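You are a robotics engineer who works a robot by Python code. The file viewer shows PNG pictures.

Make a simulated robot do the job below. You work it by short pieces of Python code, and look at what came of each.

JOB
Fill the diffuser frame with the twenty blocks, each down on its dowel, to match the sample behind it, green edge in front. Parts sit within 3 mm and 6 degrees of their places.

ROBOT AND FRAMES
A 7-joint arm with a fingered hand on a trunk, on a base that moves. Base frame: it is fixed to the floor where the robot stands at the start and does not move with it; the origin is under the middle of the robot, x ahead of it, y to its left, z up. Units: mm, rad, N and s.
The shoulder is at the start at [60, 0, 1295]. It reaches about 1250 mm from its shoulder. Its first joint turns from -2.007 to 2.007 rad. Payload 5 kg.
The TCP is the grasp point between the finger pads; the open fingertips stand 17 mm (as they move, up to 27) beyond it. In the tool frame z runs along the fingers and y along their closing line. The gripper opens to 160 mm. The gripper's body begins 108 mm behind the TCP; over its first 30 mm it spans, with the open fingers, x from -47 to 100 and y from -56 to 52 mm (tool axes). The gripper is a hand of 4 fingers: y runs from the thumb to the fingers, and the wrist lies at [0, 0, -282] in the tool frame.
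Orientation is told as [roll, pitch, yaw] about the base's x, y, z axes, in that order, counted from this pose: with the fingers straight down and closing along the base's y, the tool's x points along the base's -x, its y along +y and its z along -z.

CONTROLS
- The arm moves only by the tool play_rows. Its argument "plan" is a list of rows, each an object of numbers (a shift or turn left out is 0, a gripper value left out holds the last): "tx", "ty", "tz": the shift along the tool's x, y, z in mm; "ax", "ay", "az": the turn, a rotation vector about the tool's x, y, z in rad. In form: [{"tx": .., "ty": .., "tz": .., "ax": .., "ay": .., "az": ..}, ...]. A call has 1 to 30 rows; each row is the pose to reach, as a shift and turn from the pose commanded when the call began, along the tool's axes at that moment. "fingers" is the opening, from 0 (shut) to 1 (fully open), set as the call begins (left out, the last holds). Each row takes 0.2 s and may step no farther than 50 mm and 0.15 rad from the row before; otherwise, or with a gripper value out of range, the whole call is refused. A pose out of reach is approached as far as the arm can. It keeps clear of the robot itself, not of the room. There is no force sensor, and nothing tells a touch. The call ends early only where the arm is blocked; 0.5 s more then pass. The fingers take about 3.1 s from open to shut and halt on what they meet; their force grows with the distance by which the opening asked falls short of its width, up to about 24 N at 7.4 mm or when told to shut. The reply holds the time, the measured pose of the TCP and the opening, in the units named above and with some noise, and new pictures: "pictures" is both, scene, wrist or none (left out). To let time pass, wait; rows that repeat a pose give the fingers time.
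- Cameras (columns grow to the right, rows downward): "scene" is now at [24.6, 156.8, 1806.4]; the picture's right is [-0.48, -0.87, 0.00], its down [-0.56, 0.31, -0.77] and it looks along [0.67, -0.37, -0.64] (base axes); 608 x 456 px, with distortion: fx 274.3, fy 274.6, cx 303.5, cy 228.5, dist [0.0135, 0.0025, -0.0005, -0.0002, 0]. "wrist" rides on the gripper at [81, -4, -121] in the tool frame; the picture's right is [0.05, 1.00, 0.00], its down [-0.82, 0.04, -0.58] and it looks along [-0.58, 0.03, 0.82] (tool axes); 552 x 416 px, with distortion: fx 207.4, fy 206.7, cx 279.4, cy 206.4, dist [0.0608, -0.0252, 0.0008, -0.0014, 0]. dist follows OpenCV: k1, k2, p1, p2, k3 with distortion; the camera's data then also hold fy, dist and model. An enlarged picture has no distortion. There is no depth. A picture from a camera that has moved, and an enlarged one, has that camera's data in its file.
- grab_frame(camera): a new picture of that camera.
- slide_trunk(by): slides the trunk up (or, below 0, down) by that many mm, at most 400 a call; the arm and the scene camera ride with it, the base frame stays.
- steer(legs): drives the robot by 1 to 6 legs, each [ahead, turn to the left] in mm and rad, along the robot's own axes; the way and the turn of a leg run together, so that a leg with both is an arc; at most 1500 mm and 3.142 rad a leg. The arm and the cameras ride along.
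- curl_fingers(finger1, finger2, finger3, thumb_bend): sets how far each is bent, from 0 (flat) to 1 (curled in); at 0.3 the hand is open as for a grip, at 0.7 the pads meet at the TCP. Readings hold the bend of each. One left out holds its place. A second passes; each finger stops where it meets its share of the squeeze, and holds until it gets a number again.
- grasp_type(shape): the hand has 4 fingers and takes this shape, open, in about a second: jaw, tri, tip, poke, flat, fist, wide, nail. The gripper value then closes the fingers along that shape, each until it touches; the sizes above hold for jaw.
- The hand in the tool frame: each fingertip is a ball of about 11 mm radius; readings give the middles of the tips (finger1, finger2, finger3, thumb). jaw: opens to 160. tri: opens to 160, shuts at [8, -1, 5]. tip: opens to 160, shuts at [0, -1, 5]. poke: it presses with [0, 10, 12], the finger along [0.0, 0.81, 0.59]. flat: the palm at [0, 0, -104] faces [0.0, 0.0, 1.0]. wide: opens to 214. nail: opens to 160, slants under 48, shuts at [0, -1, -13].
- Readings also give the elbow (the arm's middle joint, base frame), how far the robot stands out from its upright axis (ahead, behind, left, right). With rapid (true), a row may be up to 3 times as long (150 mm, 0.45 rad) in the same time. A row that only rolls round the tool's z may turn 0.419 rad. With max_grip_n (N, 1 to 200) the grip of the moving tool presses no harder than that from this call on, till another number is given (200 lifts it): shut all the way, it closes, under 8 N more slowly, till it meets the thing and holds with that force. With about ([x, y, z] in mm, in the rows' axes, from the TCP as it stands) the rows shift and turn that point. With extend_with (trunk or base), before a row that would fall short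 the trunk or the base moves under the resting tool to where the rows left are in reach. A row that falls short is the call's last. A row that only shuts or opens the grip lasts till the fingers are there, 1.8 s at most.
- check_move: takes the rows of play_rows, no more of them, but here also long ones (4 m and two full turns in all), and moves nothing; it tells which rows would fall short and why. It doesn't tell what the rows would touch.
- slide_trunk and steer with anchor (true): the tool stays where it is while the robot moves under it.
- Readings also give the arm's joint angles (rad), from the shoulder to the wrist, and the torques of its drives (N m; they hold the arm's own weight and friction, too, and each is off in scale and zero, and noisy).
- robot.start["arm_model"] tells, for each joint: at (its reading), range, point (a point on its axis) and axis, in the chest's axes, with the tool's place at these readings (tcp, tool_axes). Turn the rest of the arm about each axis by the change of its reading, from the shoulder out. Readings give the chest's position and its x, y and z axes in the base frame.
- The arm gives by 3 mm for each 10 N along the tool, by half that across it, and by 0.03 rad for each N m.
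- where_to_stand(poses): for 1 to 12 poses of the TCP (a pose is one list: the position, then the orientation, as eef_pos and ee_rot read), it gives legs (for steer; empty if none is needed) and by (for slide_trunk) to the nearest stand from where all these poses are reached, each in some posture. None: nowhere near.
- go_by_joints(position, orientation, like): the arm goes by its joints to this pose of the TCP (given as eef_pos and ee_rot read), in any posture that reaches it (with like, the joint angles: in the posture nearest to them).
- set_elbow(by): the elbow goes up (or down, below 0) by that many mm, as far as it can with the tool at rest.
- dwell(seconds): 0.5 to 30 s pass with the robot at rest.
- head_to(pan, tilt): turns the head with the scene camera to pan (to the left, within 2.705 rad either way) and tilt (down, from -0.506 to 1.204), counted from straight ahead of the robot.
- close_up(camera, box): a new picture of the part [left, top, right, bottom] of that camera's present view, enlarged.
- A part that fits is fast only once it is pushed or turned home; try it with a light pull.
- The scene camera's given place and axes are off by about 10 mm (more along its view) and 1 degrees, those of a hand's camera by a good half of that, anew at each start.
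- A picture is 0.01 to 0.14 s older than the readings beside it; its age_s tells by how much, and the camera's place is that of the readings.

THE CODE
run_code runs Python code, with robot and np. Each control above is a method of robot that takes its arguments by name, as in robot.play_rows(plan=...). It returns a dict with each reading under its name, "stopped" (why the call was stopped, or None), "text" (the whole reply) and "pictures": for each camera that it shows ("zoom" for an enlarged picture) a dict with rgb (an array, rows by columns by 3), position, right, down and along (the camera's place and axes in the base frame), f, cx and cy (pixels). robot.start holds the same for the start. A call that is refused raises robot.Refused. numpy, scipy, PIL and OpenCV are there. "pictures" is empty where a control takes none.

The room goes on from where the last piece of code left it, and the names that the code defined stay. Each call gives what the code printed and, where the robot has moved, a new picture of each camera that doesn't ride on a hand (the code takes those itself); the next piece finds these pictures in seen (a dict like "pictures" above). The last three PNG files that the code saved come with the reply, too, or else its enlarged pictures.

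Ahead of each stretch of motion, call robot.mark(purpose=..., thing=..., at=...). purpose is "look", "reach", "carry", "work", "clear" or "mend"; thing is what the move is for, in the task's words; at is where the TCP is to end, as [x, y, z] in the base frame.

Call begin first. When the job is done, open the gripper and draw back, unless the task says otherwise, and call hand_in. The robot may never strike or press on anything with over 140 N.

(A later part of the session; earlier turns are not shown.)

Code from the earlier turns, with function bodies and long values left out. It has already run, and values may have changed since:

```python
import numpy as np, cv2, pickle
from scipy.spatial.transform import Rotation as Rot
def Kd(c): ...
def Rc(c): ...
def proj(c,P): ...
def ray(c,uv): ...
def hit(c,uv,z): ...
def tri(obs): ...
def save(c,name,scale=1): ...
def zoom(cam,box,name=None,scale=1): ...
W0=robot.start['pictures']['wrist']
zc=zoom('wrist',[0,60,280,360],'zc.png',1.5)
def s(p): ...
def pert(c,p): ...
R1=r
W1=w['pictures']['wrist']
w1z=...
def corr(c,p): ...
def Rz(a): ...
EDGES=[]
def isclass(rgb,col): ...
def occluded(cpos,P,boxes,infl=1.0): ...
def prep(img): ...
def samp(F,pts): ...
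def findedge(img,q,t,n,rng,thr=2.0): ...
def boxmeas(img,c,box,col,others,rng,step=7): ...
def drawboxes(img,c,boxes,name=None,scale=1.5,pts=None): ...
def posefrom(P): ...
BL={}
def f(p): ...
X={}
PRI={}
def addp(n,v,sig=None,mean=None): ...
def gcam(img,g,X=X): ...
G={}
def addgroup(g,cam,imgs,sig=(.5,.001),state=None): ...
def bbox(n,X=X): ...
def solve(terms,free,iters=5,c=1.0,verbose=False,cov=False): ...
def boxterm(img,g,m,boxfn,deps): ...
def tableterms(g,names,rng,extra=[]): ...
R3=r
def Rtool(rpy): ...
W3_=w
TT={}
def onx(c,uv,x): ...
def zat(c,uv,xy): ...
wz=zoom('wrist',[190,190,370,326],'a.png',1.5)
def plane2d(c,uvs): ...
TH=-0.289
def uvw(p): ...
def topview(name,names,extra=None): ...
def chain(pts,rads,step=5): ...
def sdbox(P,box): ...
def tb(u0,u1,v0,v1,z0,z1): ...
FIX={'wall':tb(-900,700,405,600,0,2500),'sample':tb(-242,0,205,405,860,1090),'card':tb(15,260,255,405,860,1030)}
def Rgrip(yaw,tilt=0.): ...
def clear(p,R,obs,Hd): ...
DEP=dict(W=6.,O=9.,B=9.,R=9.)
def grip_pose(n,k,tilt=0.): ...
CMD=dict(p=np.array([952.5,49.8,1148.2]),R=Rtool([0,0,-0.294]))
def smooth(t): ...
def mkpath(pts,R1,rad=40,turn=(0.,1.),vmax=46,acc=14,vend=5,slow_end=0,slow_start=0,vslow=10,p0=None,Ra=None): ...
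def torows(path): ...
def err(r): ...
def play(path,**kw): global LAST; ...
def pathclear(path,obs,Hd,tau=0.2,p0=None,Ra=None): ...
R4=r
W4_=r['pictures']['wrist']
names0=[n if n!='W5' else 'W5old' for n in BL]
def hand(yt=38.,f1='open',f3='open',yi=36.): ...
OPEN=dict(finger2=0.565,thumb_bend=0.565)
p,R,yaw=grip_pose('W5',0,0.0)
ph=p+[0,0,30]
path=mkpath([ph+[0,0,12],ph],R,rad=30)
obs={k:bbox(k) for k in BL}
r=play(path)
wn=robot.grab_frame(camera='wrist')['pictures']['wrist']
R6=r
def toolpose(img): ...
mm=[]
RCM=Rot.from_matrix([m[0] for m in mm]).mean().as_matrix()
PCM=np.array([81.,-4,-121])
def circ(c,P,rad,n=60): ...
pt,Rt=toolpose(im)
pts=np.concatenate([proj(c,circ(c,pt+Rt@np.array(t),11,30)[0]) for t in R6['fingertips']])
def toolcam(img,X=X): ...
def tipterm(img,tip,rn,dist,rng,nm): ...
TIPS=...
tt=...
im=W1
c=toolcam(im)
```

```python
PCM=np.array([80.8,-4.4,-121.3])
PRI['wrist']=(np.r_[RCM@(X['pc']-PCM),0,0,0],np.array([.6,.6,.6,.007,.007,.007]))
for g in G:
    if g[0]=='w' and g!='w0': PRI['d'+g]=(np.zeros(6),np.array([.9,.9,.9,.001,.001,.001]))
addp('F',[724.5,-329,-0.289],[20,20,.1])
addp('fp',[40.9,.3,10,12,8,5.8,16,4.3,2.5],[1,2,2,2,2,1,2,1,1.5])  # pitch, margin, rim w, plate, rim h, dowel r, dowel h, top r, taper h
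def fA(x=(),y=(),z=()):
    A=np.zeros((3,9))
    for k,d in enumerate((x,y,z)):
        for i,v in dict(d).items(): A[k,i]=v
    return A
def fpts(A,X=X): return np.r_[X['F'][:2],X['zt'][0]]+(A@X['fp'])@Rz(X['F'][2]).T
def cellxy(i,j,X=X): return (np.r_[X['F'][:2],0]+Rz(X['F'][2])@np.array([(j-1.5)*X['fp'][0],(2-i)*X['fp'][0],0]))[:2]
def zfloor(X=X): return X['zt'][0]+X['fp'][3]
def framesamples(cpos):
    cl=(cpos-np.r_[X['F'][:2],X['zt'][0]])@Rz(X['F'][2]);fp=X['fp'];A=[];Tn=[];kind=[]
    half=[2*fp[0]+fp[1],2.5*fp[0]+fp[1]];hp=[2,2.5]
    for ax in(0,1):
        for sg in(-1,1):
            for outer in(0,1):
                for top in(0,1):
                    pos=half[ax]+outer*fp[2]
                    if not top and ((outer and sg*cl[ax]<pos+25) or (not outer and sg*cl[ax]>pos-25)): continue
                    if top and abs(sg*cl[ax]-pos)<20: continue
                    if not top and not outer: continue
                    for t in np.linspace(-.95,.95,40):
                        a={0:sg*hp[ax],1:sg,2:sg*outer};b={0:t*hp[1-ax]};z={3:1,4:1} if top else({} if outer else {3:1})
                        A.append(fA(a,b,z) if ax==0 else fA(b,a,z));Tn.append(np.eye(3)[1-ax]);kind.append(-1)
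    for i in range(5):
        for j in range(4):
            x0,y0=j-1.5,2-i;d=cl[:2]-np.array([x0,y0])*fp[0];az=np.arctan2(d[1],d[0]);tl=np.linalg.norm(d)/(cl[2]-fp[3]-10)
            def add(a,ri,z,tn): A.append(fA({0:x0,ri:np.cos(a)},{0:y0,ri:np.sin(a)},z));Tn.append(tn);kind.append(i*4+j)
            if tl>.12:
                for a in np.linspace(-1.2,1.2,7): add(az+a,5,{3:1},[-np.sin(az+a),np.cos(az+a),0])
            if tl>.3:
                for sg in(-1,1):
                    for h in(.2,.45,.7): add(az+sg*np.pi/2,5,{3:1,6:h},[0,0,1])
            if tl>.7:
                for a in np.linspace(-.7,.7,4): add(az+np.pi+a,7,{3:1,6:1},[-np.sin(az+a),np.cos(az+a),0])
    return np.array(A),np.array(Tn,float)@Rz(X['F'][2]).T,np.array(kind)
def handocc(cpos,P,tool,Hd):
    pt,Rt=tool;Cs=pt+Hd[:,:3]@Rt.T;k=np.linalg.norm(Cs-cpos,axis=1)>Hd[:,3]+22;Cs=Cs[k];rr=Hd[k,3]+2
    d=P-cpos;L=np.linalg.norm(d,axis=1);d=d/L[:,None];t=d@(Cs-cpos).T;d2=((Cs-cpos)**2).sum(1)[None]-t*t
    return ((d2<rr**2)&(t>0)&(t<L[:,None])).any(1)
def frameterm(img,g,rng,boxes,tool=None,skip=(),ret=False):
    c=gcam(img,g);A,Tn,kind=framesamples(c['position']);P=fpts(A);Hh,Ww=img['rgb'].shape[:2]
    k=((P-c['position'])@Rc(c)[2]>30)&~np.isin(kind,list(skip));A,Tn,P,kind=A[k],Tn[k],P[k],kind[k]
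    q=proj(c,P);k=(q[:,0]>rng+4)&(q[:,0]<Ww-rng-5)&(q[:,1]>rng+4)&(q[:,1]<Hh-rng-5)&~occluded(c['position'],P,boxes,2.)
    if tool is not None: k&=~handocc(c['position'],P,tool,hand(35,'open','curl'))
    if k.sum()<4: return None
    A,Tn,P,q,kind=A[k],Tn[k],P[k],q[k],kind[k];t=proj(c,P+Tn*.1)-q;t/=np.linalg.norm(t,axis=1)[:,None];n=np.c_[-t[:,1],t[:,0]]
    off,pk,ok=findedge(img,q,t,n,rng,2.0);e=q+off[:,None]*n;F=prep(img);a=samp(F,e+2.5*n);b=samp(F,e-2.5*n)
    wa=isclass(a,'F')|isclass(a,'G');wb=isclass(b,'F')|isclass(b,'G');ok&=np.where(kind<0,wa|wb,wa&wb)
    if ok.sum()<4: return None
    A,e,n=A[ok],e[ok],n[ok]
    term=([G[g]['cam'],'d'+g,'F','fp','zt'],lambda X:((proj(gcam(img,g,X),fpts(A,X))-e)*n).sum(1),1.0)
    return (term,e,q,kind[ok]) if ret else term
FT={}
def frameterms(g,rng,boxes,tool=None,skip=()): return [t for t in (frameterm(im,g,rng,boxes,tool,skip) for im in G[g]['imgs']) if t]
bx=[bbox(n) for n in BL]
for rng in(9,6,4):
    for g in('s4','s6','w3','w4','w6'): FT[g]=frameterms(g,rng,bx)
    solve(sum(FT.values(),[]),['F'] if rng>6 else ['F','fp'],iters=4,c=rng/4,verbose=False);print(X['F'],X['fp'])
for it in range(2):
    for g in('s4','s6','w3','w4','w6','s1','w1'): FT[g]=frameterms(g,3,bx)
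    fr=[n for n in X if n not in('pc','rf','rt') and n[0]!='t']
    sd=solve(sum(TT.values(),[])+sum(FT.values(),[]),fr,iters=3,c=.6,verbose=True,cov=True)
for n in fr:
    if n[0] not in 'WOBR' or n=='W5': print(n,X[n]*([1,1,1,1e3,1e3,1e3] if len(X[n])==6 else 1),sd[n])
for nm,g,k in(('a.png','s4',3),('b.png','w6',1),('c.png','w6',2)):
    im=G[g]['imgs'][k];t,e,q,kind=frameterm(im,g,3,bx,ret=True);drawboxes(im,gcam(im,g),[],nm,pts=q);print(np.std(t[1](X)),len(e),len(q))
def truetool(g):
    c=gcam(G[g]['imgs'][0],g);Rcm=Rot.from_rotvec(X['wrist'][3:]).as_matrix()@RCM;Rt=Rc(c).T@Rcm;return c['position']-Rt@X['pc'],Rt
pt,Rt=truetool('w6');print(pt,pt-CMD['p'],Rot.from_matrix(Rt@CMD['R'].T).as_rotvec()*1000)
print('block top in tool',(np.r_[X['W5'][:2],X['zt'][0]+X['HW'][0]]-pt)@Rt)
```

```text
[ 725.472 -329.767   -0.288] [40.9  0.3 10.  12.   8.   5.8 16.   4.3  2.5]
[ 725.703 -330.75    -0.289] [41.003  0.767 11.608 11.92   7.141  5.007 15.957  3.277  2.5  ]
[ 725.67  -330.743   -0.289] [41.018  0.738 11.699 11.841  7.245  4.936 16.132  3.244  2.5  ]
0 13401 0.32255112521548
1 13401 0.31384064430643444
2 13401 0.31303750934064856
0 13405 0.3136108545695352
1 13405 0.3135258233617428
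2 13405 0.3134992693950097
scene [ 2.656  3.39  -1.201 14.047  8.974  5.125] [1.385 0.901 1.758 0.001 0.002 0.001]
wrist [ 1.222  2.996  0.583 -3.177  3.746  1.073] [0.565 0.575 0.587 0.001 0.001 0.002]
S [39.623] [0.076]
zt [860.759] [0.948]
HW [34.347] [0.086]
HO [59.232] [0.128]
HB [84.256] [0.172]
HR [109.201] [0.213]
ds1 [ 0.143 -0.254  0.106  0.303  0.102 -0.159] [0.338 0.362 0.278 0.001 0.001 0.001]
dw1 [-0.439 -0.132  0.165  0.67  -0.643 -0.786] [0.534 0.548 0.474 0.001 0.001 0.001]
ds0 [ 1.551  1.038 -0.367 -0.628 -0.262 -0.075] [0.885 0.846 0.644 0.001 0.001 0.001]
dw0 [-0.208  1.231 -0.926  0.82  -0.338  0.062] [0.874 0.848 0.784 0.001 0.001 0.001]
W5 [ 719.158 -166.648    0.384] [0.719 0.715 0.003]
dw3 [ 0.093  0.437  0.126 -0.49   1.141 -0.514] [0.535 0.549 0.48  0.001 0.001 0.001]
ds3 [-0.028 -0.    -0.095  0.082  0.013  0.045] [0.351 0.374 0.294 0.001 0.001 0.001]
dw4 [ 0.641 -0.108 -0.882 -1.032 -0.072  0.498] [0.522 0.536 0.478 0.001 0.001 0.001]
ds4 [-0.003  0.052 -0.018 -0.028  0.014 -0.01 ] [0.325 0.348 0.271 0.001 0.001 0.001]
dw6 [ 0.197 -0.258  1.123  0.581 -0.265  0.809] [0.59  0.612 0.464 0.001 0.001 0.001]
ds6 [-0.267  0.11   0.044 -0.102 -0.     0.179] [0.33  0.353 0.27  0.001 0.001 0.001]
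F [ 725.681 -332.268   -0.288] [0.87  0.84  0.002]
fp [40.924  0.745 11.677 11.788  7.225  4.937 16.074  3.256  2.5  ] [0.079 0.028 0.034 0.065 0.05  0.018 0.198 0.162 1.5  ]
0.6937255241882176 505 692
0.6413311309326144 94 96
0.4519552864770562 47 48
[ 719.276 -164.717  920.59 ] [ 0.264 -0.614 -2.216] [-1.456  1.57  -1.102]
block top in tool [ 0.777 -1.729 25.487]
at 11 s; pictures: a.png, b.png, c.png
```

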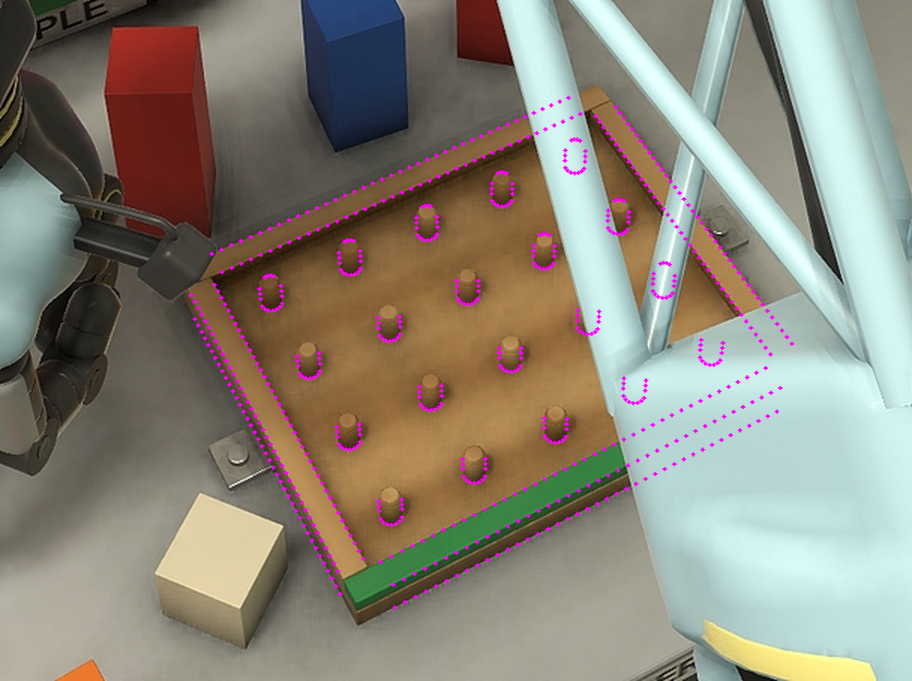

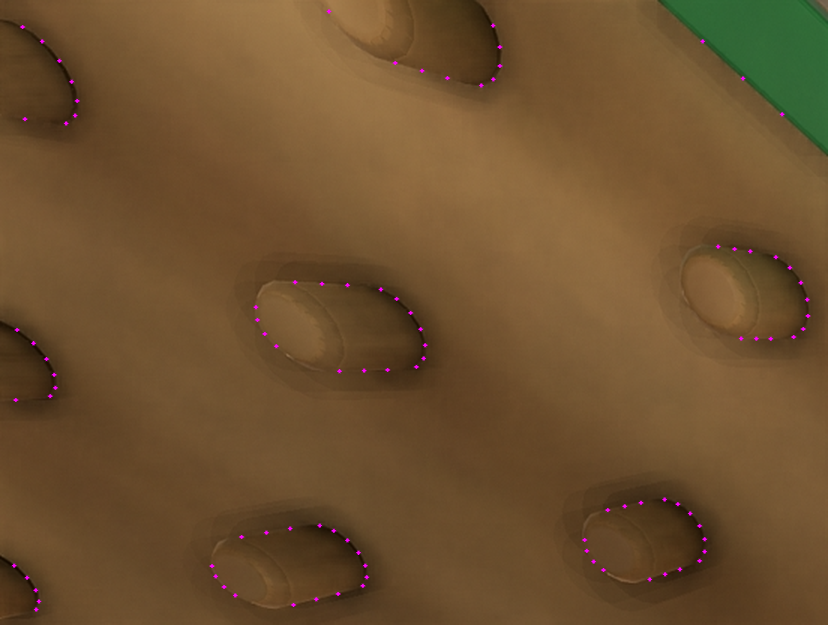

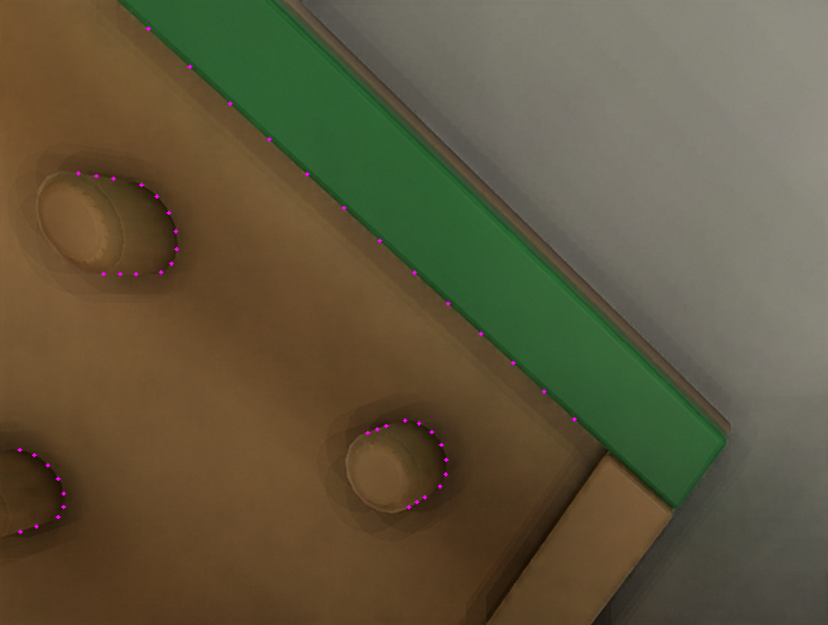

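```python
BIAS=pt-CMD['p']
TABLE=list(BL); PLACED={}
def grip_pose(n,k,tilt=0.,yc=-.8,dep=None):
    yaw=TH+(X[n][2]-TH+np.pi/4)%(np.pi/2)-np.pi/4+k*np.pi/2; R=Rgrip(yaw,tilt)
    top=np.r_[X[n][:2],X['zt'][0]+X['H'+n[0]][0]-(DEP[n[0]] if dep is None else dep)]
    return top-R@np.array([0,yc,5.2]),R,yaw
addp('hb',np.zeros(6),[20,20,20,.3,.3,.3])
HELD=dict(n=None)
def hbox(X=X):
    """held (or aimed-at) block in the tool frame"""
    S_=X['S'][0];h=X['H'+HELD['n'][0]][0];R=Rot.from_rotvec(X['hb'][3:]).as_matrix()@HELD['R']
    return (HELD['top']+X['hb'][:3]-R[:,2]*h/2,R,np.array([S_,S_,h]))
def expect(n,p,R):
    """block n as it would show in the tool frame with the true tool at p,R"""
    c0,Rb,dim=bbox(n);HELD.update(n=n,R=R.T@Rb,top=R.T@(c0+Rb[:,2]*dim[2]/2-p));X['hb'][:]=0
def inhand(name=None,rngs=(12,7,4,3),others=[]):
    c0,R,dim=hbox();cw=toolcam(W0);q=proj(cw,[c0+R@(np.array([a,b,d])*dim) for a in(-.5,.5) for b in(-.5,.5) for d in(-.5,.5)])
    m=q.mean(0);hh=max((q[:,1].max()-q[:,1].min())/2+16,((q[:,0].max()-q[:,0].min())/2+16)*.75);m[1]=(q[:,1].max()+q[:,1].min())/2
    img=zoom('wrist',[m[0]-hh/.753,m[1]-hh,m[0]+hh/.753,m[1]+hh]);c=toolcam(img)
    for rng in rngs:
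        mm=boxmeas(img,c,hbox(),HELD['n'][0],others,rng,step=8)
        if mm is None or len(mm)<12: print('too few edge points');break
        def fn(X,mm=mm):
            c0,R,dim=hbox(X);return ((proj(c,c0+(mm[:,:3]*dim)@R.T)-mm[:,3:5])*mm[:,5:7]).sum(1)
        sd=solve([(['hb'],fn,1.)],['hb'],iters=4,c=rng/4,cov=True)
    else:
        r_=fn(X);c0,R,dim=hbox()
        print('in hand: top',(c0+R[:,2]*dim[2]/2).round(2),'bottom',(c0-R[:,2]*dim[2]/2).round(2),'turn(mrad)',(X['hb'][3:]*1e3).round(0),'n',len(mm),'mad',np.median(np.abs(r_)).round(2),'sd',sd['hb'][:3].round(2),(sd['hb'][3:]*1e3).round(0))
    if name: drawboxes(img,c,[hbox()],name,pts=None if mm is None else mm[:,3:5])
    return img
p,R,yaw=grip_pose('W5',0)
path=mkpath([p-BIAS],R,vmax=14)
r=play(path);print(r['bend'],r['fingertips'])
expect('W5',p,R);print(HELD['top']);inhand('a.png');
```

```text
t 12.5 rows 3 at [717.8, -164.3, 894.5] off [-0.8  1.  -2. ] [-1.  4. -2.] stopped None
[0.57, 0.56, 0.86, 0.56] [[29.9, 36.7, 6.4], [0.1, 38.3, 6.4], [-29.8, -17.4, -22.1], [0.0, -41.1, 4.0]]
[-0.  -0.8 -0.8]
in hand: top [-0.19 -1.71  0.79] bottom [ 0.43 -1.68 35.13] turn(mrad) [-1. 18. -1.] n 88 mad 0.29 sd [0.08 0.04 0.14] [4. 3. 3.]
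at 12 s; pictures: scene, a.png
```

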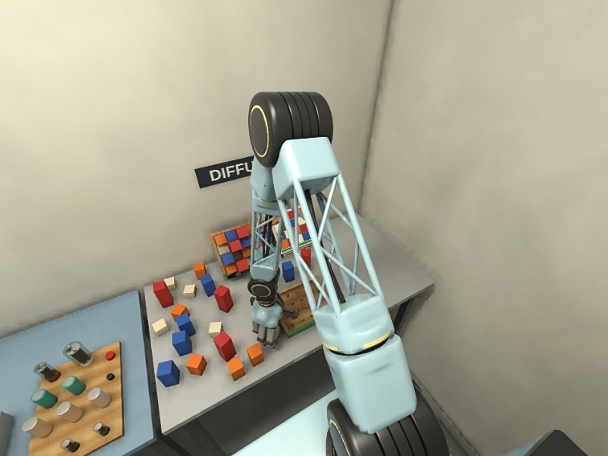

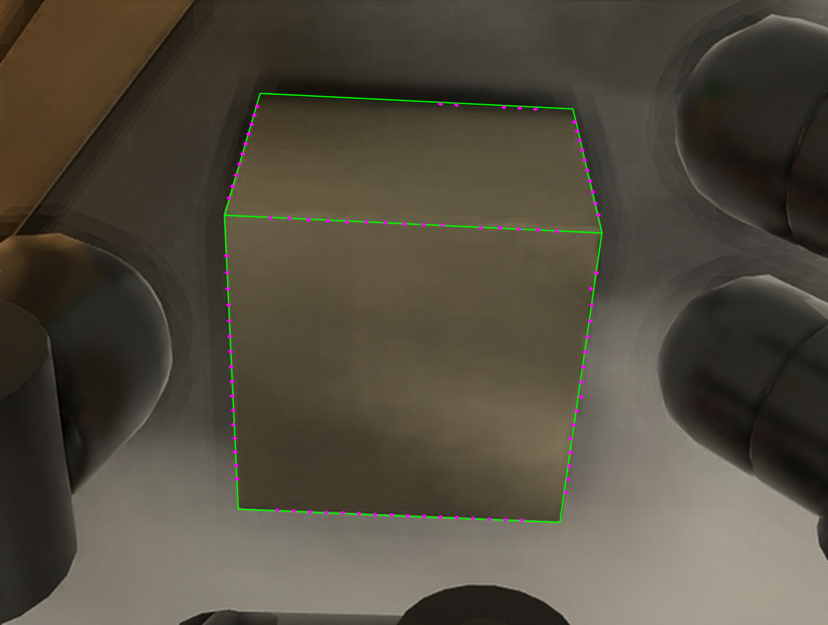

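```python
addp('bev',.7,.7)
def boxmeas(img,c,box,col,others,rng,step=7,occf=None,nobottom=False):
    c0,R,dim=box; out=[]; Hh,Ww=img['rgb'].shape[:2]; ax=Rc(c)[2]
    if ((c0-c['position'])@ax)<40: return None
    qc=proj(c,[c0])[0]; rp=np.linalg.norm(dim)*img['f']/((c0-c['position'])@ax)*1.5
    if qc[0]<-rp or qc[1]<-rp or qc[0]>Ww+rp or qc[1]>Hh+rp: return None
    for a_,b_,n1,n2 in EDGES:
        if nobottom and (n1[2]<0 or n2[2]<0): continue
        A=c0+R@(a_*dim);B=c0+R@(b_*dim); mid=(A+B)/2; v=c['position']-mid; v/=np.linalg.norm(v)
        f1=(R@n1)@v;f2=(R@n2)@v
        if max(f1,f2)<0.05: continue
        if min((np.array([A,B])-c['position'])@ax)<20: continue
        pa,pb=proj(c,[A,B]);L=np.linalg.norm(pb-pa)
        if L<12 or L>3000: continue
        nv=(n1+n2) if min(f1,f2)>0 else abs(f2)*n1+abs(f1)*n2; ofs=nv/np.linalg.norm(nv)-n1-n2
        m=min(max(int(L/step),2),20); tt=np.linspace(0.1,0.9,m)
        loc=a_+(b_-a_)*tt[:,None]; P=c0+(loc*dim+ofs*X['bev'][0])@R.T
        q=proj(c,P); t=proj(c,P+(B-A)*0.01)-q; t/=np.linalg.norm(t,axis=1)[:,None]; n=np.c_[-t[:,1],t[:,0]]
        keep=(q[:,0]>rng+4)&(q[:,0]<Ww-rng-5)&(q[:,1]>rng+4)&(q[:,1]<Hh-rng-5)
        if not keep.any(): continue
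        keep&=~occluded(c['position'],P,others,0.3)
        if occf is not None: keep&=~occf(P)
        if not keep.any(): continue
        loc,P,q,t,n=loc[keep],P[keep],q[keep],t[keep],n[keep]
        bad=False
        for nn,oo,ff in((n1,n2,f1),(n2,n1,f2)):
            qq=proj(c,P[:1]-R@(oo*dim))
            if abs((qq-q[:1])[0]@n[0])<5 and ff>-0.02: bad=True
        if bad: continue
        sgn=np.sign(((q-qc)*n).sum(1)); n=n*sgn[:,None]
        off,pk,ok=findedge(img,q,t,n,rng)
        e=q+off[:,None]*n; F=prep(img)
        ok&=isclass(samp(F,e-2.5*n),col)|isclass(samp(F,e-4.5*n),col)
        if min(f1,f2)>0: ok&=isclass(samp(F,e+2.5*n),col)
        if ok.any(): out.append(np.c_[loc,e,n,pk,np.full(len(pk),min(f1,f2)>0),np.tile(ofs,(len(pk),1))][ok])
    return np.concatenate(out) if out else None
def boxres(c,box,m,X):
    c0,R,dim=box; return ((proj(c,c0+(m[:,:3]*dim+m[:,9:12]*X['bev'][0])@R.T)-m[:,3:5])*m[:,5:7]).sum(1)
def boxterm(img,g,m,boxfn,deps):
    return ([G[g]['cam'],'d'+g,'bev']+deps,lambda X:boxres(gcam(img,g,X),boxfn(X),m,X),np.where(m[:,8]>0,.3,1.))
def inhand(name=None,rngs=(12,7,4,3),others=[],img=None):
    c0,R,dim=hbox();cw=toolcam(W0);q=proj(cw,[c0+R@(np.array([a,b,d])*dim) for a in(-.5,.5) for b in(-.5,.5) for d in(-.5,.5)])
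    m=(q.max(0)+q.min(0))/2;hh=max(np.ptp(q[:,1])/2+14,(np.ptp(q[:,0])/2+14)*.75)
    if img is None: img=zoom('wrist',[m[0]-hh/.753,m[1]-hh,m[0]+hh/.753,m[1]+hh])
    c=toolcam(img);HELD['ok']=False
    for rng in rngs:
        mm=boxmeas(img,c,hbox(),HELD['n'][0],others,rng,step=8)
        if mm is None or len(mm)<20: print('too few edge points');break
        fn=lambda X,mm=mm:boxres(c,hbox(X),mm,X)
        sd=solve([(['hb'],fn,np.where(mm[:,8]>0,.3,1.))],['hb'],iters=4,c=rng/4,cov=True)
    else:
        r_=fn(X);c0,R,dim=hbox();HELD['ok']=np.median(np.abs(r_))<.6 and len(mm)>50
        print('in hand: top',(c0+R[:,2]*dim[2]/2).round(2),'bottom',(c0-R[:,2]*dim[2]/2).round(2),'turn(mrad)',(X['hb'][3:]*1e3).round(0),'n',len(mm),'mad',np.median(np.abs(r_)).round(2),'sd',sd['hb'][:3].round(2),(sd['hb'][3:]*1e3).round(0))
    if name: drawboxes(img,c,[hbox()],name,pts=None if mm is None else mm[:,3:5])
    return img
addgroup('w7','wrist',[zoom('wrist',b) for b in ([215,135,345,245],[0,0,160,120],[120,0,290,128],[0,100,180,235],[210,260,330,360])],(.9,.001))
for rng in(10,5):
    TT['w7']=tableterms('w7',list(BL),rng);FT['w7']=frameterms('w7',rng,bx);solve(TT['w7']+FT['w7'],['dw7'],iters=3,c=rng/4)
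for g in TT: TT[g]=tableterms(g,names0 if g in('s1','w1','s0','w0','w3','s3') else list(BL),3)
for g in FT: FT[g]=frameterms(g,3,bx)
fr=[n for n in X if n not in('pc','rf','rt','hb') and n[0]!='t']
sd=solve(sum(TT.values(),[])+sum(FT.values(),[]),fr,iters=4,c=.6,verbose=True,cov=True)
for n in fr:
    if (n[0] not in 'WOBRd') or n in('W5','dw7','dw6'): print(n,X[n]*([1,1,1,1e3,1e3,1e3] if len(X[n])==6 else 1),sd[n])
pt,Rt=truetool('w7');print(pt,pt-CMD['p'],Rot.from_matrix(Rt@CMD['R'].T).as_rotvec()*1000)
expect('W5',pt,Rt);print(HELD['top']);inhand('a.png');
```

```text
0 14194 0.44164167703071805
1 14194 0.323617670886646
2 14194 0.3223691614308039
3 14194 0.3230163292163301
scene [ 2.546  3.196 -0.914 14.136  9.076  5.163] [1.336 0.868 1.678 0.001 0.002 0.001]
wrist [ 1.188  3.015  0.597 -2.74   3.806  1.238] [0.563 0.574 0.586 0.    0.001 0.002]
S [39.765] [0.077]
zt [860.799] [0.871]
HW [34.67] [0.09]
HO [59.558] [0.129]
HB [84.616] [0.17]
HR [109.562] [0.203]
W5 [ 719.382 -166.607    0.385] [0.667 0.668 0.003]
dw6 [ 0.164 -0.093  1.148  0.403 -0.389  0.803] [0.495 0.505 0.413 0.001 0.001 0.   ]
F [ 725.914 -332.212   -0.288] [0.784 0.759 0.002]
fp [40.913  0.742 11.674 11.849  7.232  4.942 16.084  3.284  2.5  ] [0.073 0.025 0.032 0.061 0.044 0.015 0.156 0.131 1.5  ]
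bev [0.433] [0.073]
dw7 [ 0.124 -0.394  0.267  0.853  1.188  0.436] [0.494 0.518 0.415 0.001 0.001 0.   ]
[ 718.893 -164.97   896.088] [ 0.298  0.323 -0.434] [-1.858  3.088 -1.956]
[ 0.154 -1.701  0.621]
in hand: top [ 0.13 -1.69  0.56] bottom [ 0.01 -1.68 35.23] turn(mrad) [0. 0. 0.] n 119 mad 0.16 sd [0.1  0.03 0.11] [3. 3. 2.]
at 12 s; pictures: a.png
```

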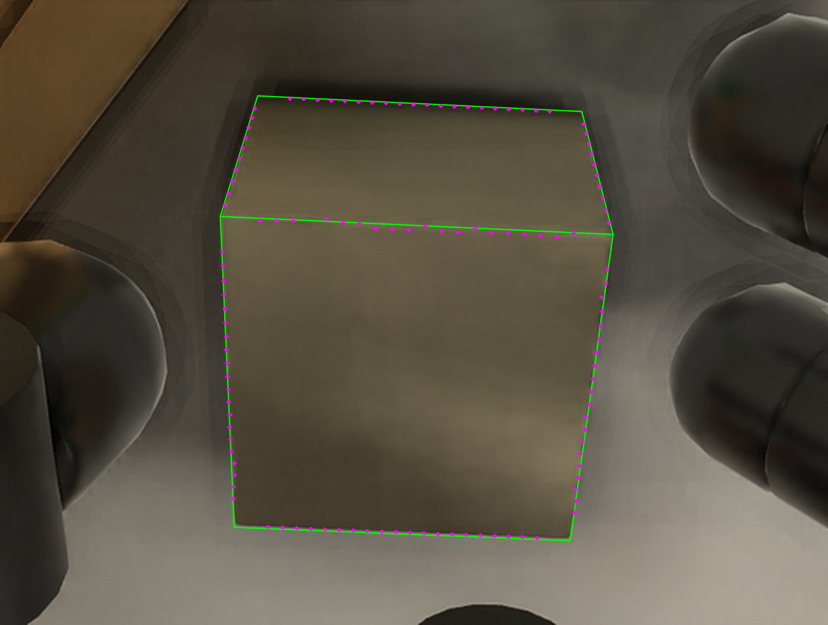

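```python
r=play([(CMD['p']+CMD['R']@np.array([0,-.8,2.0]),CMD['R'])])
r=robot.curl_fingers(finger2=0.7,thumb_bend=0.7);print(r['t'],r['width'],r['bend'],r['fingertips'])
inhand('a.png');
```

```text
t 13.1 rows 1 at [719.3, -167.4, 893.9] off [ 0.4 -1.4 -0.6] [-4.  4.  0.] stopped None
14.2 58.0 [0.57, 0.6, 0.86, 0.64] [[29.9, 36.7, 6.4], [0.0, 29.0, 9.7], [-29.8, -17.4, -22.1], [0.3, -29.7, 6.4]]
in hand: top [-0.42 -0.15 -0.33] bottom [-0.28 -0.11 34.34] turn(mrad) [-1.  8. -1.] n 119 mad 0.27 sd [0.1  0.03 0.11] [3. 3. 2.]
at 14 s; pictures: scene, a.png
```

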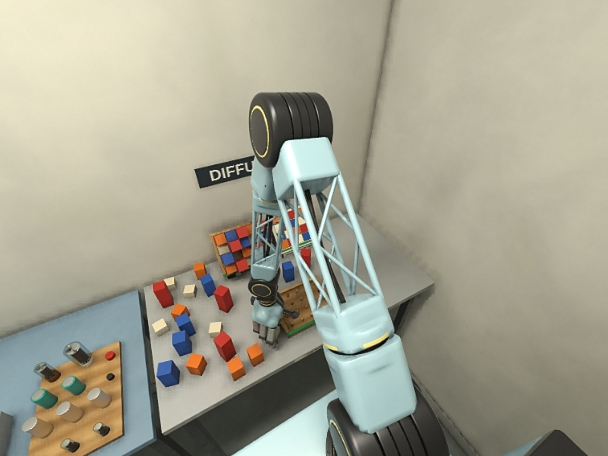

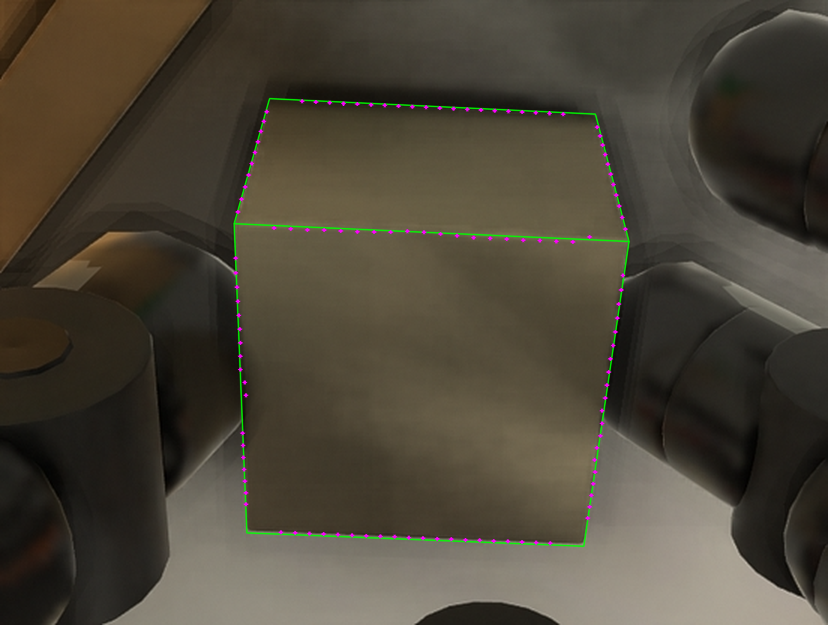

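```python
PAT={3:'OBROR',2:'WRBWB',1:'BWORW',0:'ORWBO'}
def cellbox(cell,X=X):
    i,j=cell;col=PAT[j][i];h=X['H'+col][0];S_=X['S'][0];k='P%d%d'%cell;d=X[k] if k in X else np.zeros(4)
    return (np.r_[cellxy(i,j,X)+d[:2],zfloor(X)+h/2+d[3]],Rz(X['F'][2]+d[2]),np.array([S_,S_,h]))
def world(skip=()):
    o={k:bbox(k) for k in TABLE if k not in skip};o.update({'P%d%d'%c:cellbox(c) for c in PLACED});return o
def obstacles(skip=()):
    o=world(skip);o.update(FIX);o['frame']=(np.r_[X['F'][:2],X['zt'][0]+14],Rz(X['F'][2]),np.array([190,230,28.]));return o
def place_pose(cell,yawt=0.,lift=0.):
    """true tool pose that sets the held block on the cell"""
    c0,Rb,dim=hbox();best=None
    for m in range(4):
        Rt=Rz(X['F'][2]+m*np.pi/2)@Rb.T;y=np.arctan2(-Rt[1,0],-Rt[0,0])-TH-yawt;y=abs((y+np.pi)%(2*np.pi)-np.pi)
        if best is None or y<best[0]: best=(y,Rt)
    Rt=best[1];return np.r_[cellxy(*cell),zfloor()+dim[2]/2+lift]-Rt@c0,Rt
def heldspheres():
    c0,R,dim=hbox();pts=[c0+R@np.array([a*17,b*17,z]) for a in(-1,0,1) for b in(-1,0,1) for z in np.arange(-dim[2]/2+3,dim[2]/2,10) if (a or b or z<-dim[2]/2+4)]
    return np.c_[np.array(pts),np.full(len(pts),3.5)]
NG=[10]
def locate(boxes=([0,0,200,150],[176,0,376,150],[352,0,552,150],[0,110,200,260],[176,90,376,240],[352,110,552,260],[176,230,376,380]),held=True,name=None,rngs=(8,4,3),skip=()):
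    NG[0]+=1;g='w%d'%NG[0];addgroup(g,'wrist',[zoom('wrist',b) for b in boxes],(1.,.0015))
    for rng in rngs:
        tool=truetool(g);wd=world(skip);ob=dict(wd);Hd=hand(33,'open','curl')
        if held:
            c0,R,dim=hbox();ob['held']=(tool[0]+tool[1]@c0,tool[1]@R,dim+3)
        T=[]
        for im in G[g]['imgs']:
            c=gcam(im,g);occf=lambda P:handocc(c['position'],P,tool,Hd)
            for n,b in wd.items():
                if n[0]=='P': cell=(int(n[1]),int(n[2]));col=PAT[cell[1]][cell[0]];fn=lambda X,cell=cell:cellbox(cell,X)
                else: col=n[0];fn=lambda X,n=n:bbox(n,X)
                m=boxmeas(im,c,b,col,[v for k,v in ob.items() if k!=n],rng,occf=occf,nobottom=n[0]=='P')
                if m is not None and len(m)>=3: T.append(boxterm(im,g,m,fn,[n,'S','zt','H'+col]+(['F','fp'] if n[0]=='P' else [])))
        Tf=frameterms(g,rng,list(ob.values()),tool,skip=[i*4+j for i,j in PLACED])
        sd=solve(T+Tf,['d'+g]+[k for k in wd if k[0]=='P'],iters=3,c=rng/4,cov=True)
    TT[g]=T;FT[g]=Tf;tool=truetool(g)
    rb=np.concatenate([t[1](X) for t in T]) if T else np.zeros(1);rf=np.concatenate([t[1](X) for t in Tf]) if Tf else np.zeros(1)
    print(g,'true-cmd',(tool[0]-CMD['p']).round(2),(Rot.from_matrix(tool[1]@CMD['R'].T).as_rotvec()*1e3).round(1),'blocks',len(rb),np.median(abs(rb)).round(2),'frame',len(rf),np.median(abs(rf)).round(2),'sd',sd['d'+g][:3].round(2))
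    if name:
        w=robot.grab_frame(camera='wrist')['pictures']['wrist'];c=gcam(w,g);A,_,kind=framesamples(c['position']);P=fpts(A);P=P[(P-c['position'])@Rc(c)[2]>40]
        q=proj(c,P);drawboxes(w,c,[b for b in ob.values() if np.linalg.norm(b[0]-tool[0])<200],name,scale=2,pts=q[np.abs(q).max(1)<2000][::2])
    return tool
def blockerr(tool,cell):
    c0,R,dim=hbox();Rw=tool[1]@R;b=tool[0]+tool[1]@(c0-R[:,2]*dim[2]/2)
    e=(b-np.r_[cellxy(*cell),zfloor()])@Rz(X['F'][2]);yw=(np.arctan2(Rw[1,0],Rw[0,0])-X['F'][2]+np.pi/4)%(np.pi/2)-np.pi/4
    print('bottom vs dowel (ahead,left,up)',e.round(2),'yaw deg',np.degrees(yw).round(2),'tilt deg',np.degrees(Rw[:2,2]@Rz(X['F'][2])[:2,:2]).round(2));return e,yw
TABLE.remove('W5');cell=(1,1);BIAS=np.array([0,0,-.8])
ph,Rh=place_pose(cell,lift=24);ph=ph-BIAS
path=mkpath([CMD['p']+[0,0,62],ph+[0,0,22],ph],Rh,rad=[35,20],turn=(25,-15),vmax=35)
path+=[path[-1]]
print(len(path),pathclear(path[2:],obstacles(),np.r_[hand(31,'open','curl'),heldspheres()],p0=path[1][0],Ra=path[1][1]))
robot.mark(purpose='carry',thing='white block to its dowel',at=place_pose(cell)[0].tolist())
r=play(path);print(r['bend'],r['fingertips'])
inhand('a.png');tool=locate(name='b.png');blockerr(tool,cell);
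```

```text
10 (8.1, 'frame', 6)
t 16.3 rows 10 at [717.5, -287.4, 930.7] off [-0.1 -0.5 -1.1] [4. 3. 5.] stopped None
[0.57, 0.6, 0.86, 0.64] [[29.9, 36.7, 6.4], [0.0, 29.0, 9.7], [-29.8, -17.4, -22.1], [0.3, -29.7, 6.4]]
in hand: top [-0.6   0.02  0.36] bottom [-0.25 -0.18 35.03] turn(mrad) [ 6. 13. -0.] n 114 mad 0.31 sd [0.09 0.04 0.12] [3. 3. 3.]
w11 true-cmd [ 2.11  0.3  -0.58] [3.9 1.8 3.7] blocks 118 0.2 frame 392 0.19 sd [0.07 0.09 0.04]
bottom vs dowel (ahead,left,up) [ 1.82  0.92 23.53] yaw deg 0.17 tilt deg [0.5  0.23]
at 16 s; pictures: scene, a.png, b.png
```

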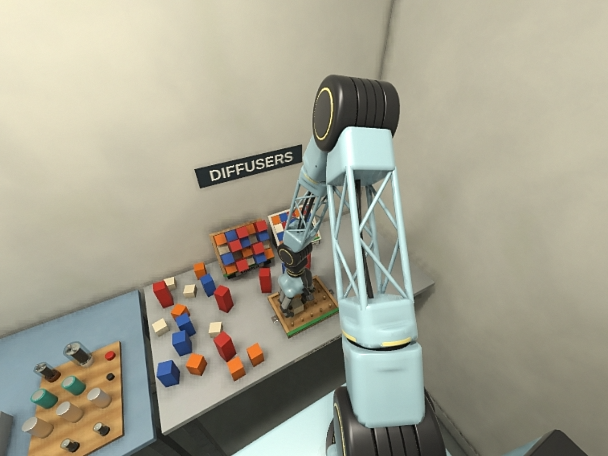

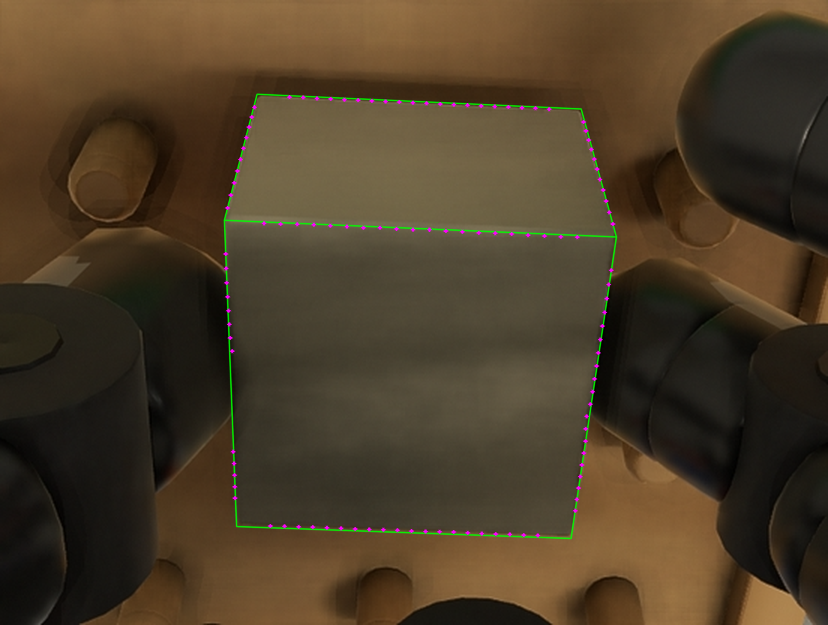

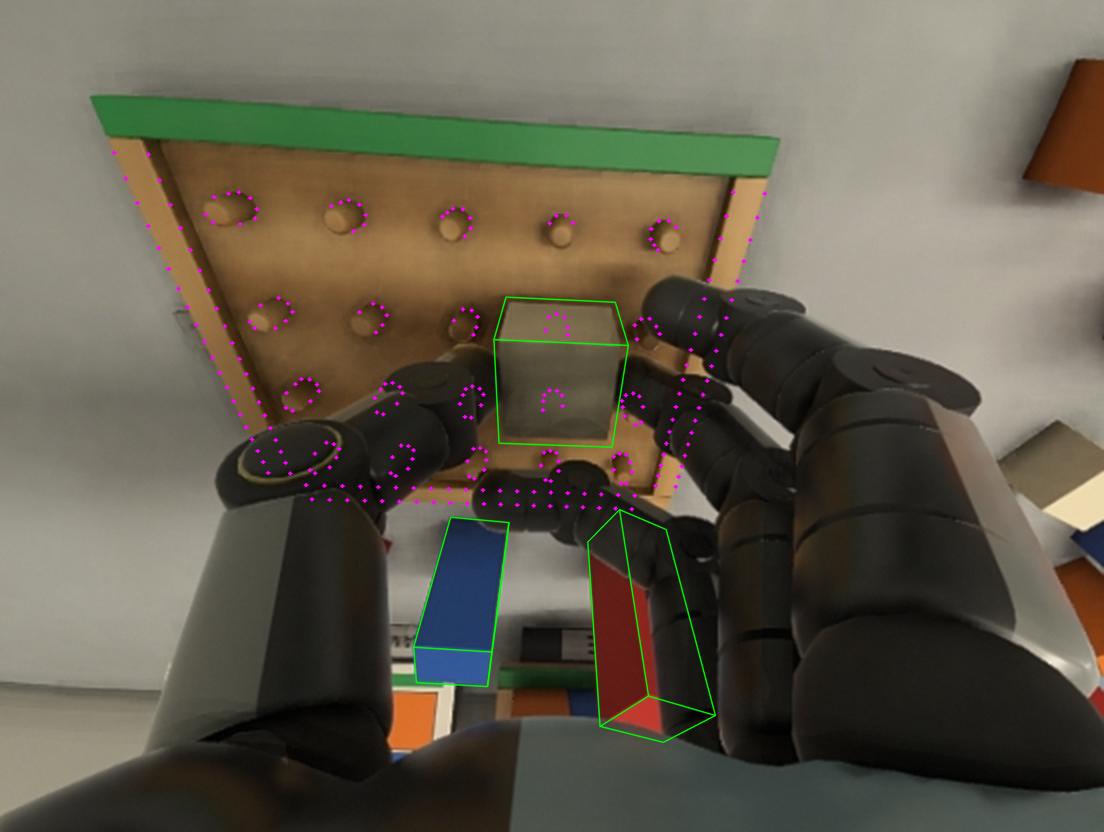

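```python
def corrected(tool,cell,lift,yawt=0.,tilt_gain=1.0):
    pt,Rt=place_pose(cell,yawt,lift)
    dR=Rt@tool[1].T
    return CMD['p']+(pt-tool[0]),dR@CMD['R']
sC=zoom('scene',[262,268,346,331]);c=gcam(sC,'s6');c0,R,dim=hbox();drawboxes(sC,c,[(tool[0]+tool[1]@c0,tool[1]@R,dim)],'c.png')
pc,Rc_=corrected(tool,cell,0)
up=lambda h:(pc+[0,0,h],Rc_)
robot.mark(purpose='carry',thing='white block onto its dowel',at=pc.tolist())
r=play([up(21),up(18),up(14),up(9)]);print(r['bend'],r['fingertips'],r['joint torques'])
inhand('a.png');tool=locate();blockerr(tool,cell);
```

```text
t 17.6 rows 4 at [715.0, -286.7, 917.0] off [-0.2  0.6 -0.3] [-2. -1. -2.] stopped None
[0.57, 0.6, 0.86, 0.64] [[29.9, 36.7, 6.4], [0.0, 29.0, 9.7], [-29.8, -17.4, -22.1], [0.3, -29.7, 6.4]] [-1.29, -44.46, 4.47, -3.67, 0.21, 0.1, -0.2]
in hand: top [-0.41 -0.2   0.44] bottom [-0.92 -0.71 35.1 ] turn(mrad) [ 15. -11.  -2.] n 115 mad 0.32 sd [0.09 0.04 0.12] [3. 3. 3.]
w12 true-cmd [1.41 1.52 0.79] [-1.7  1.7 -1.6] blocks 93 0.19 frame 349 0.25 sd [0.07 0.09 0.04]
bottom vs dowel (ahead,left,up) [-0.3   0.25 10.3 ] yaw deg -0.23 tilt deg [-1.51  0.82]
at 18 s; pictures: scene, c.png, a.png
```

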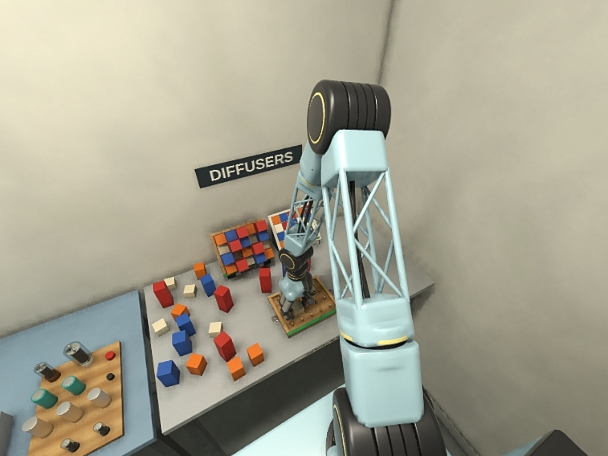

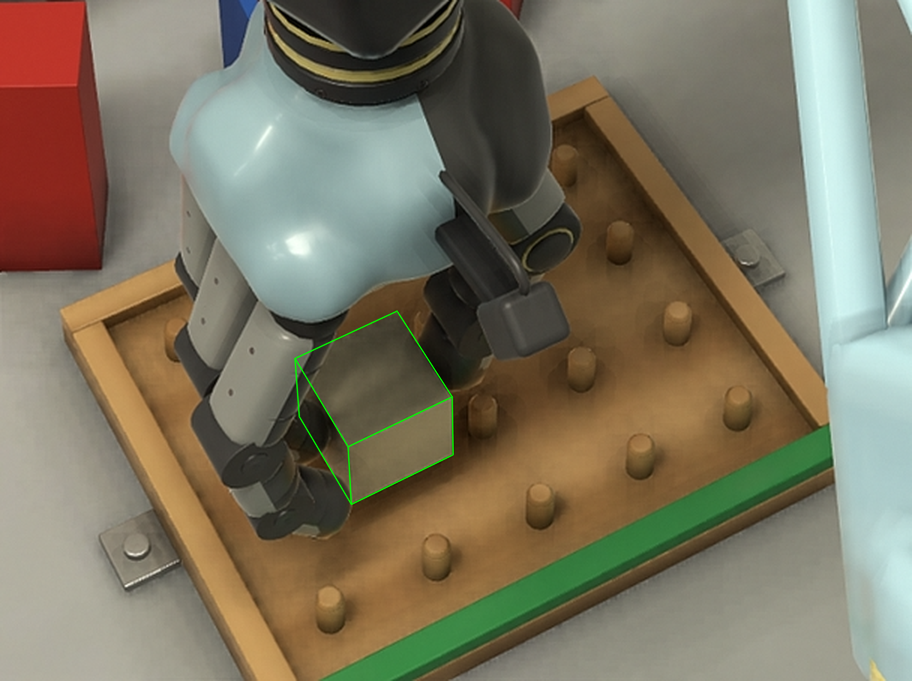

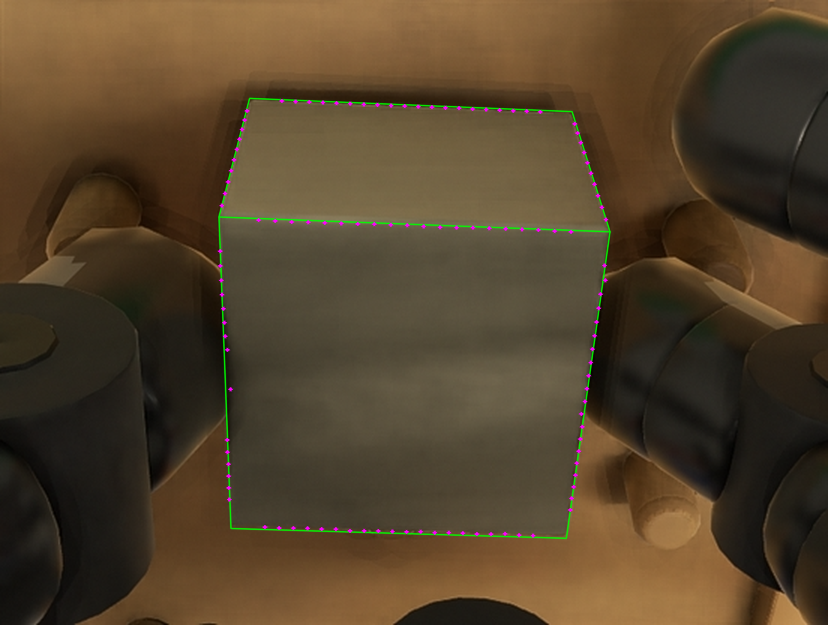

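```python
sh=Rz(X['F'][2])@np.array([.9,-.5,0])
p0=CMD['p'].copy()
r=play([(p0+sh*.6+[0,0,-5],CMD['R']),(p0+sh+[0,0,-9.5],CMD['R']),(p0+sh+[0,0,-11.5],CMD['R'])]);print(r['bend'],r['fingertips'],r['joint torques'])
inhand('a.png');tool=locate();blockerr(tool,cell);
```

```text
t 18.3 rows 3 at [717.2, -288.0, 906.1] off [1.2 0.1 0.3] [ 3. -0. -1.] stopped None
[0.57, 0.6, 0.86, 0.64] [[29.9, 36.7, 6.4], [0.0, 27.6, 10.0], [-29.8, -17.4, -22.1], [0.3, -29.7, 6.4]] [0.13, -43.95, 3.13, -5.02, -0.03, -0.25, -0.27]
in hand: top [-0.51 -0.15 -0.22] bottom [ 0.44 -0.29 34.44] turn(mrad) [ 4. 31. -1.] n 116 mad 0.33 sd [0.08 0.04 0.12] [3. 3. 3.]
w13 true-cmd [2.21 1.01 1.35] [ 2.6  0.5 -1.4] blocks 71 0.15 frame 312 0.22 sd [0.07 0.09 0.04]
bottom vs dowel (ahead,left,up) [0.15 0.08 0.01] yaw deg -0.27 tilt deg [ 0.91 -0.08]
at 18 s; pictures: scene, a.png
```

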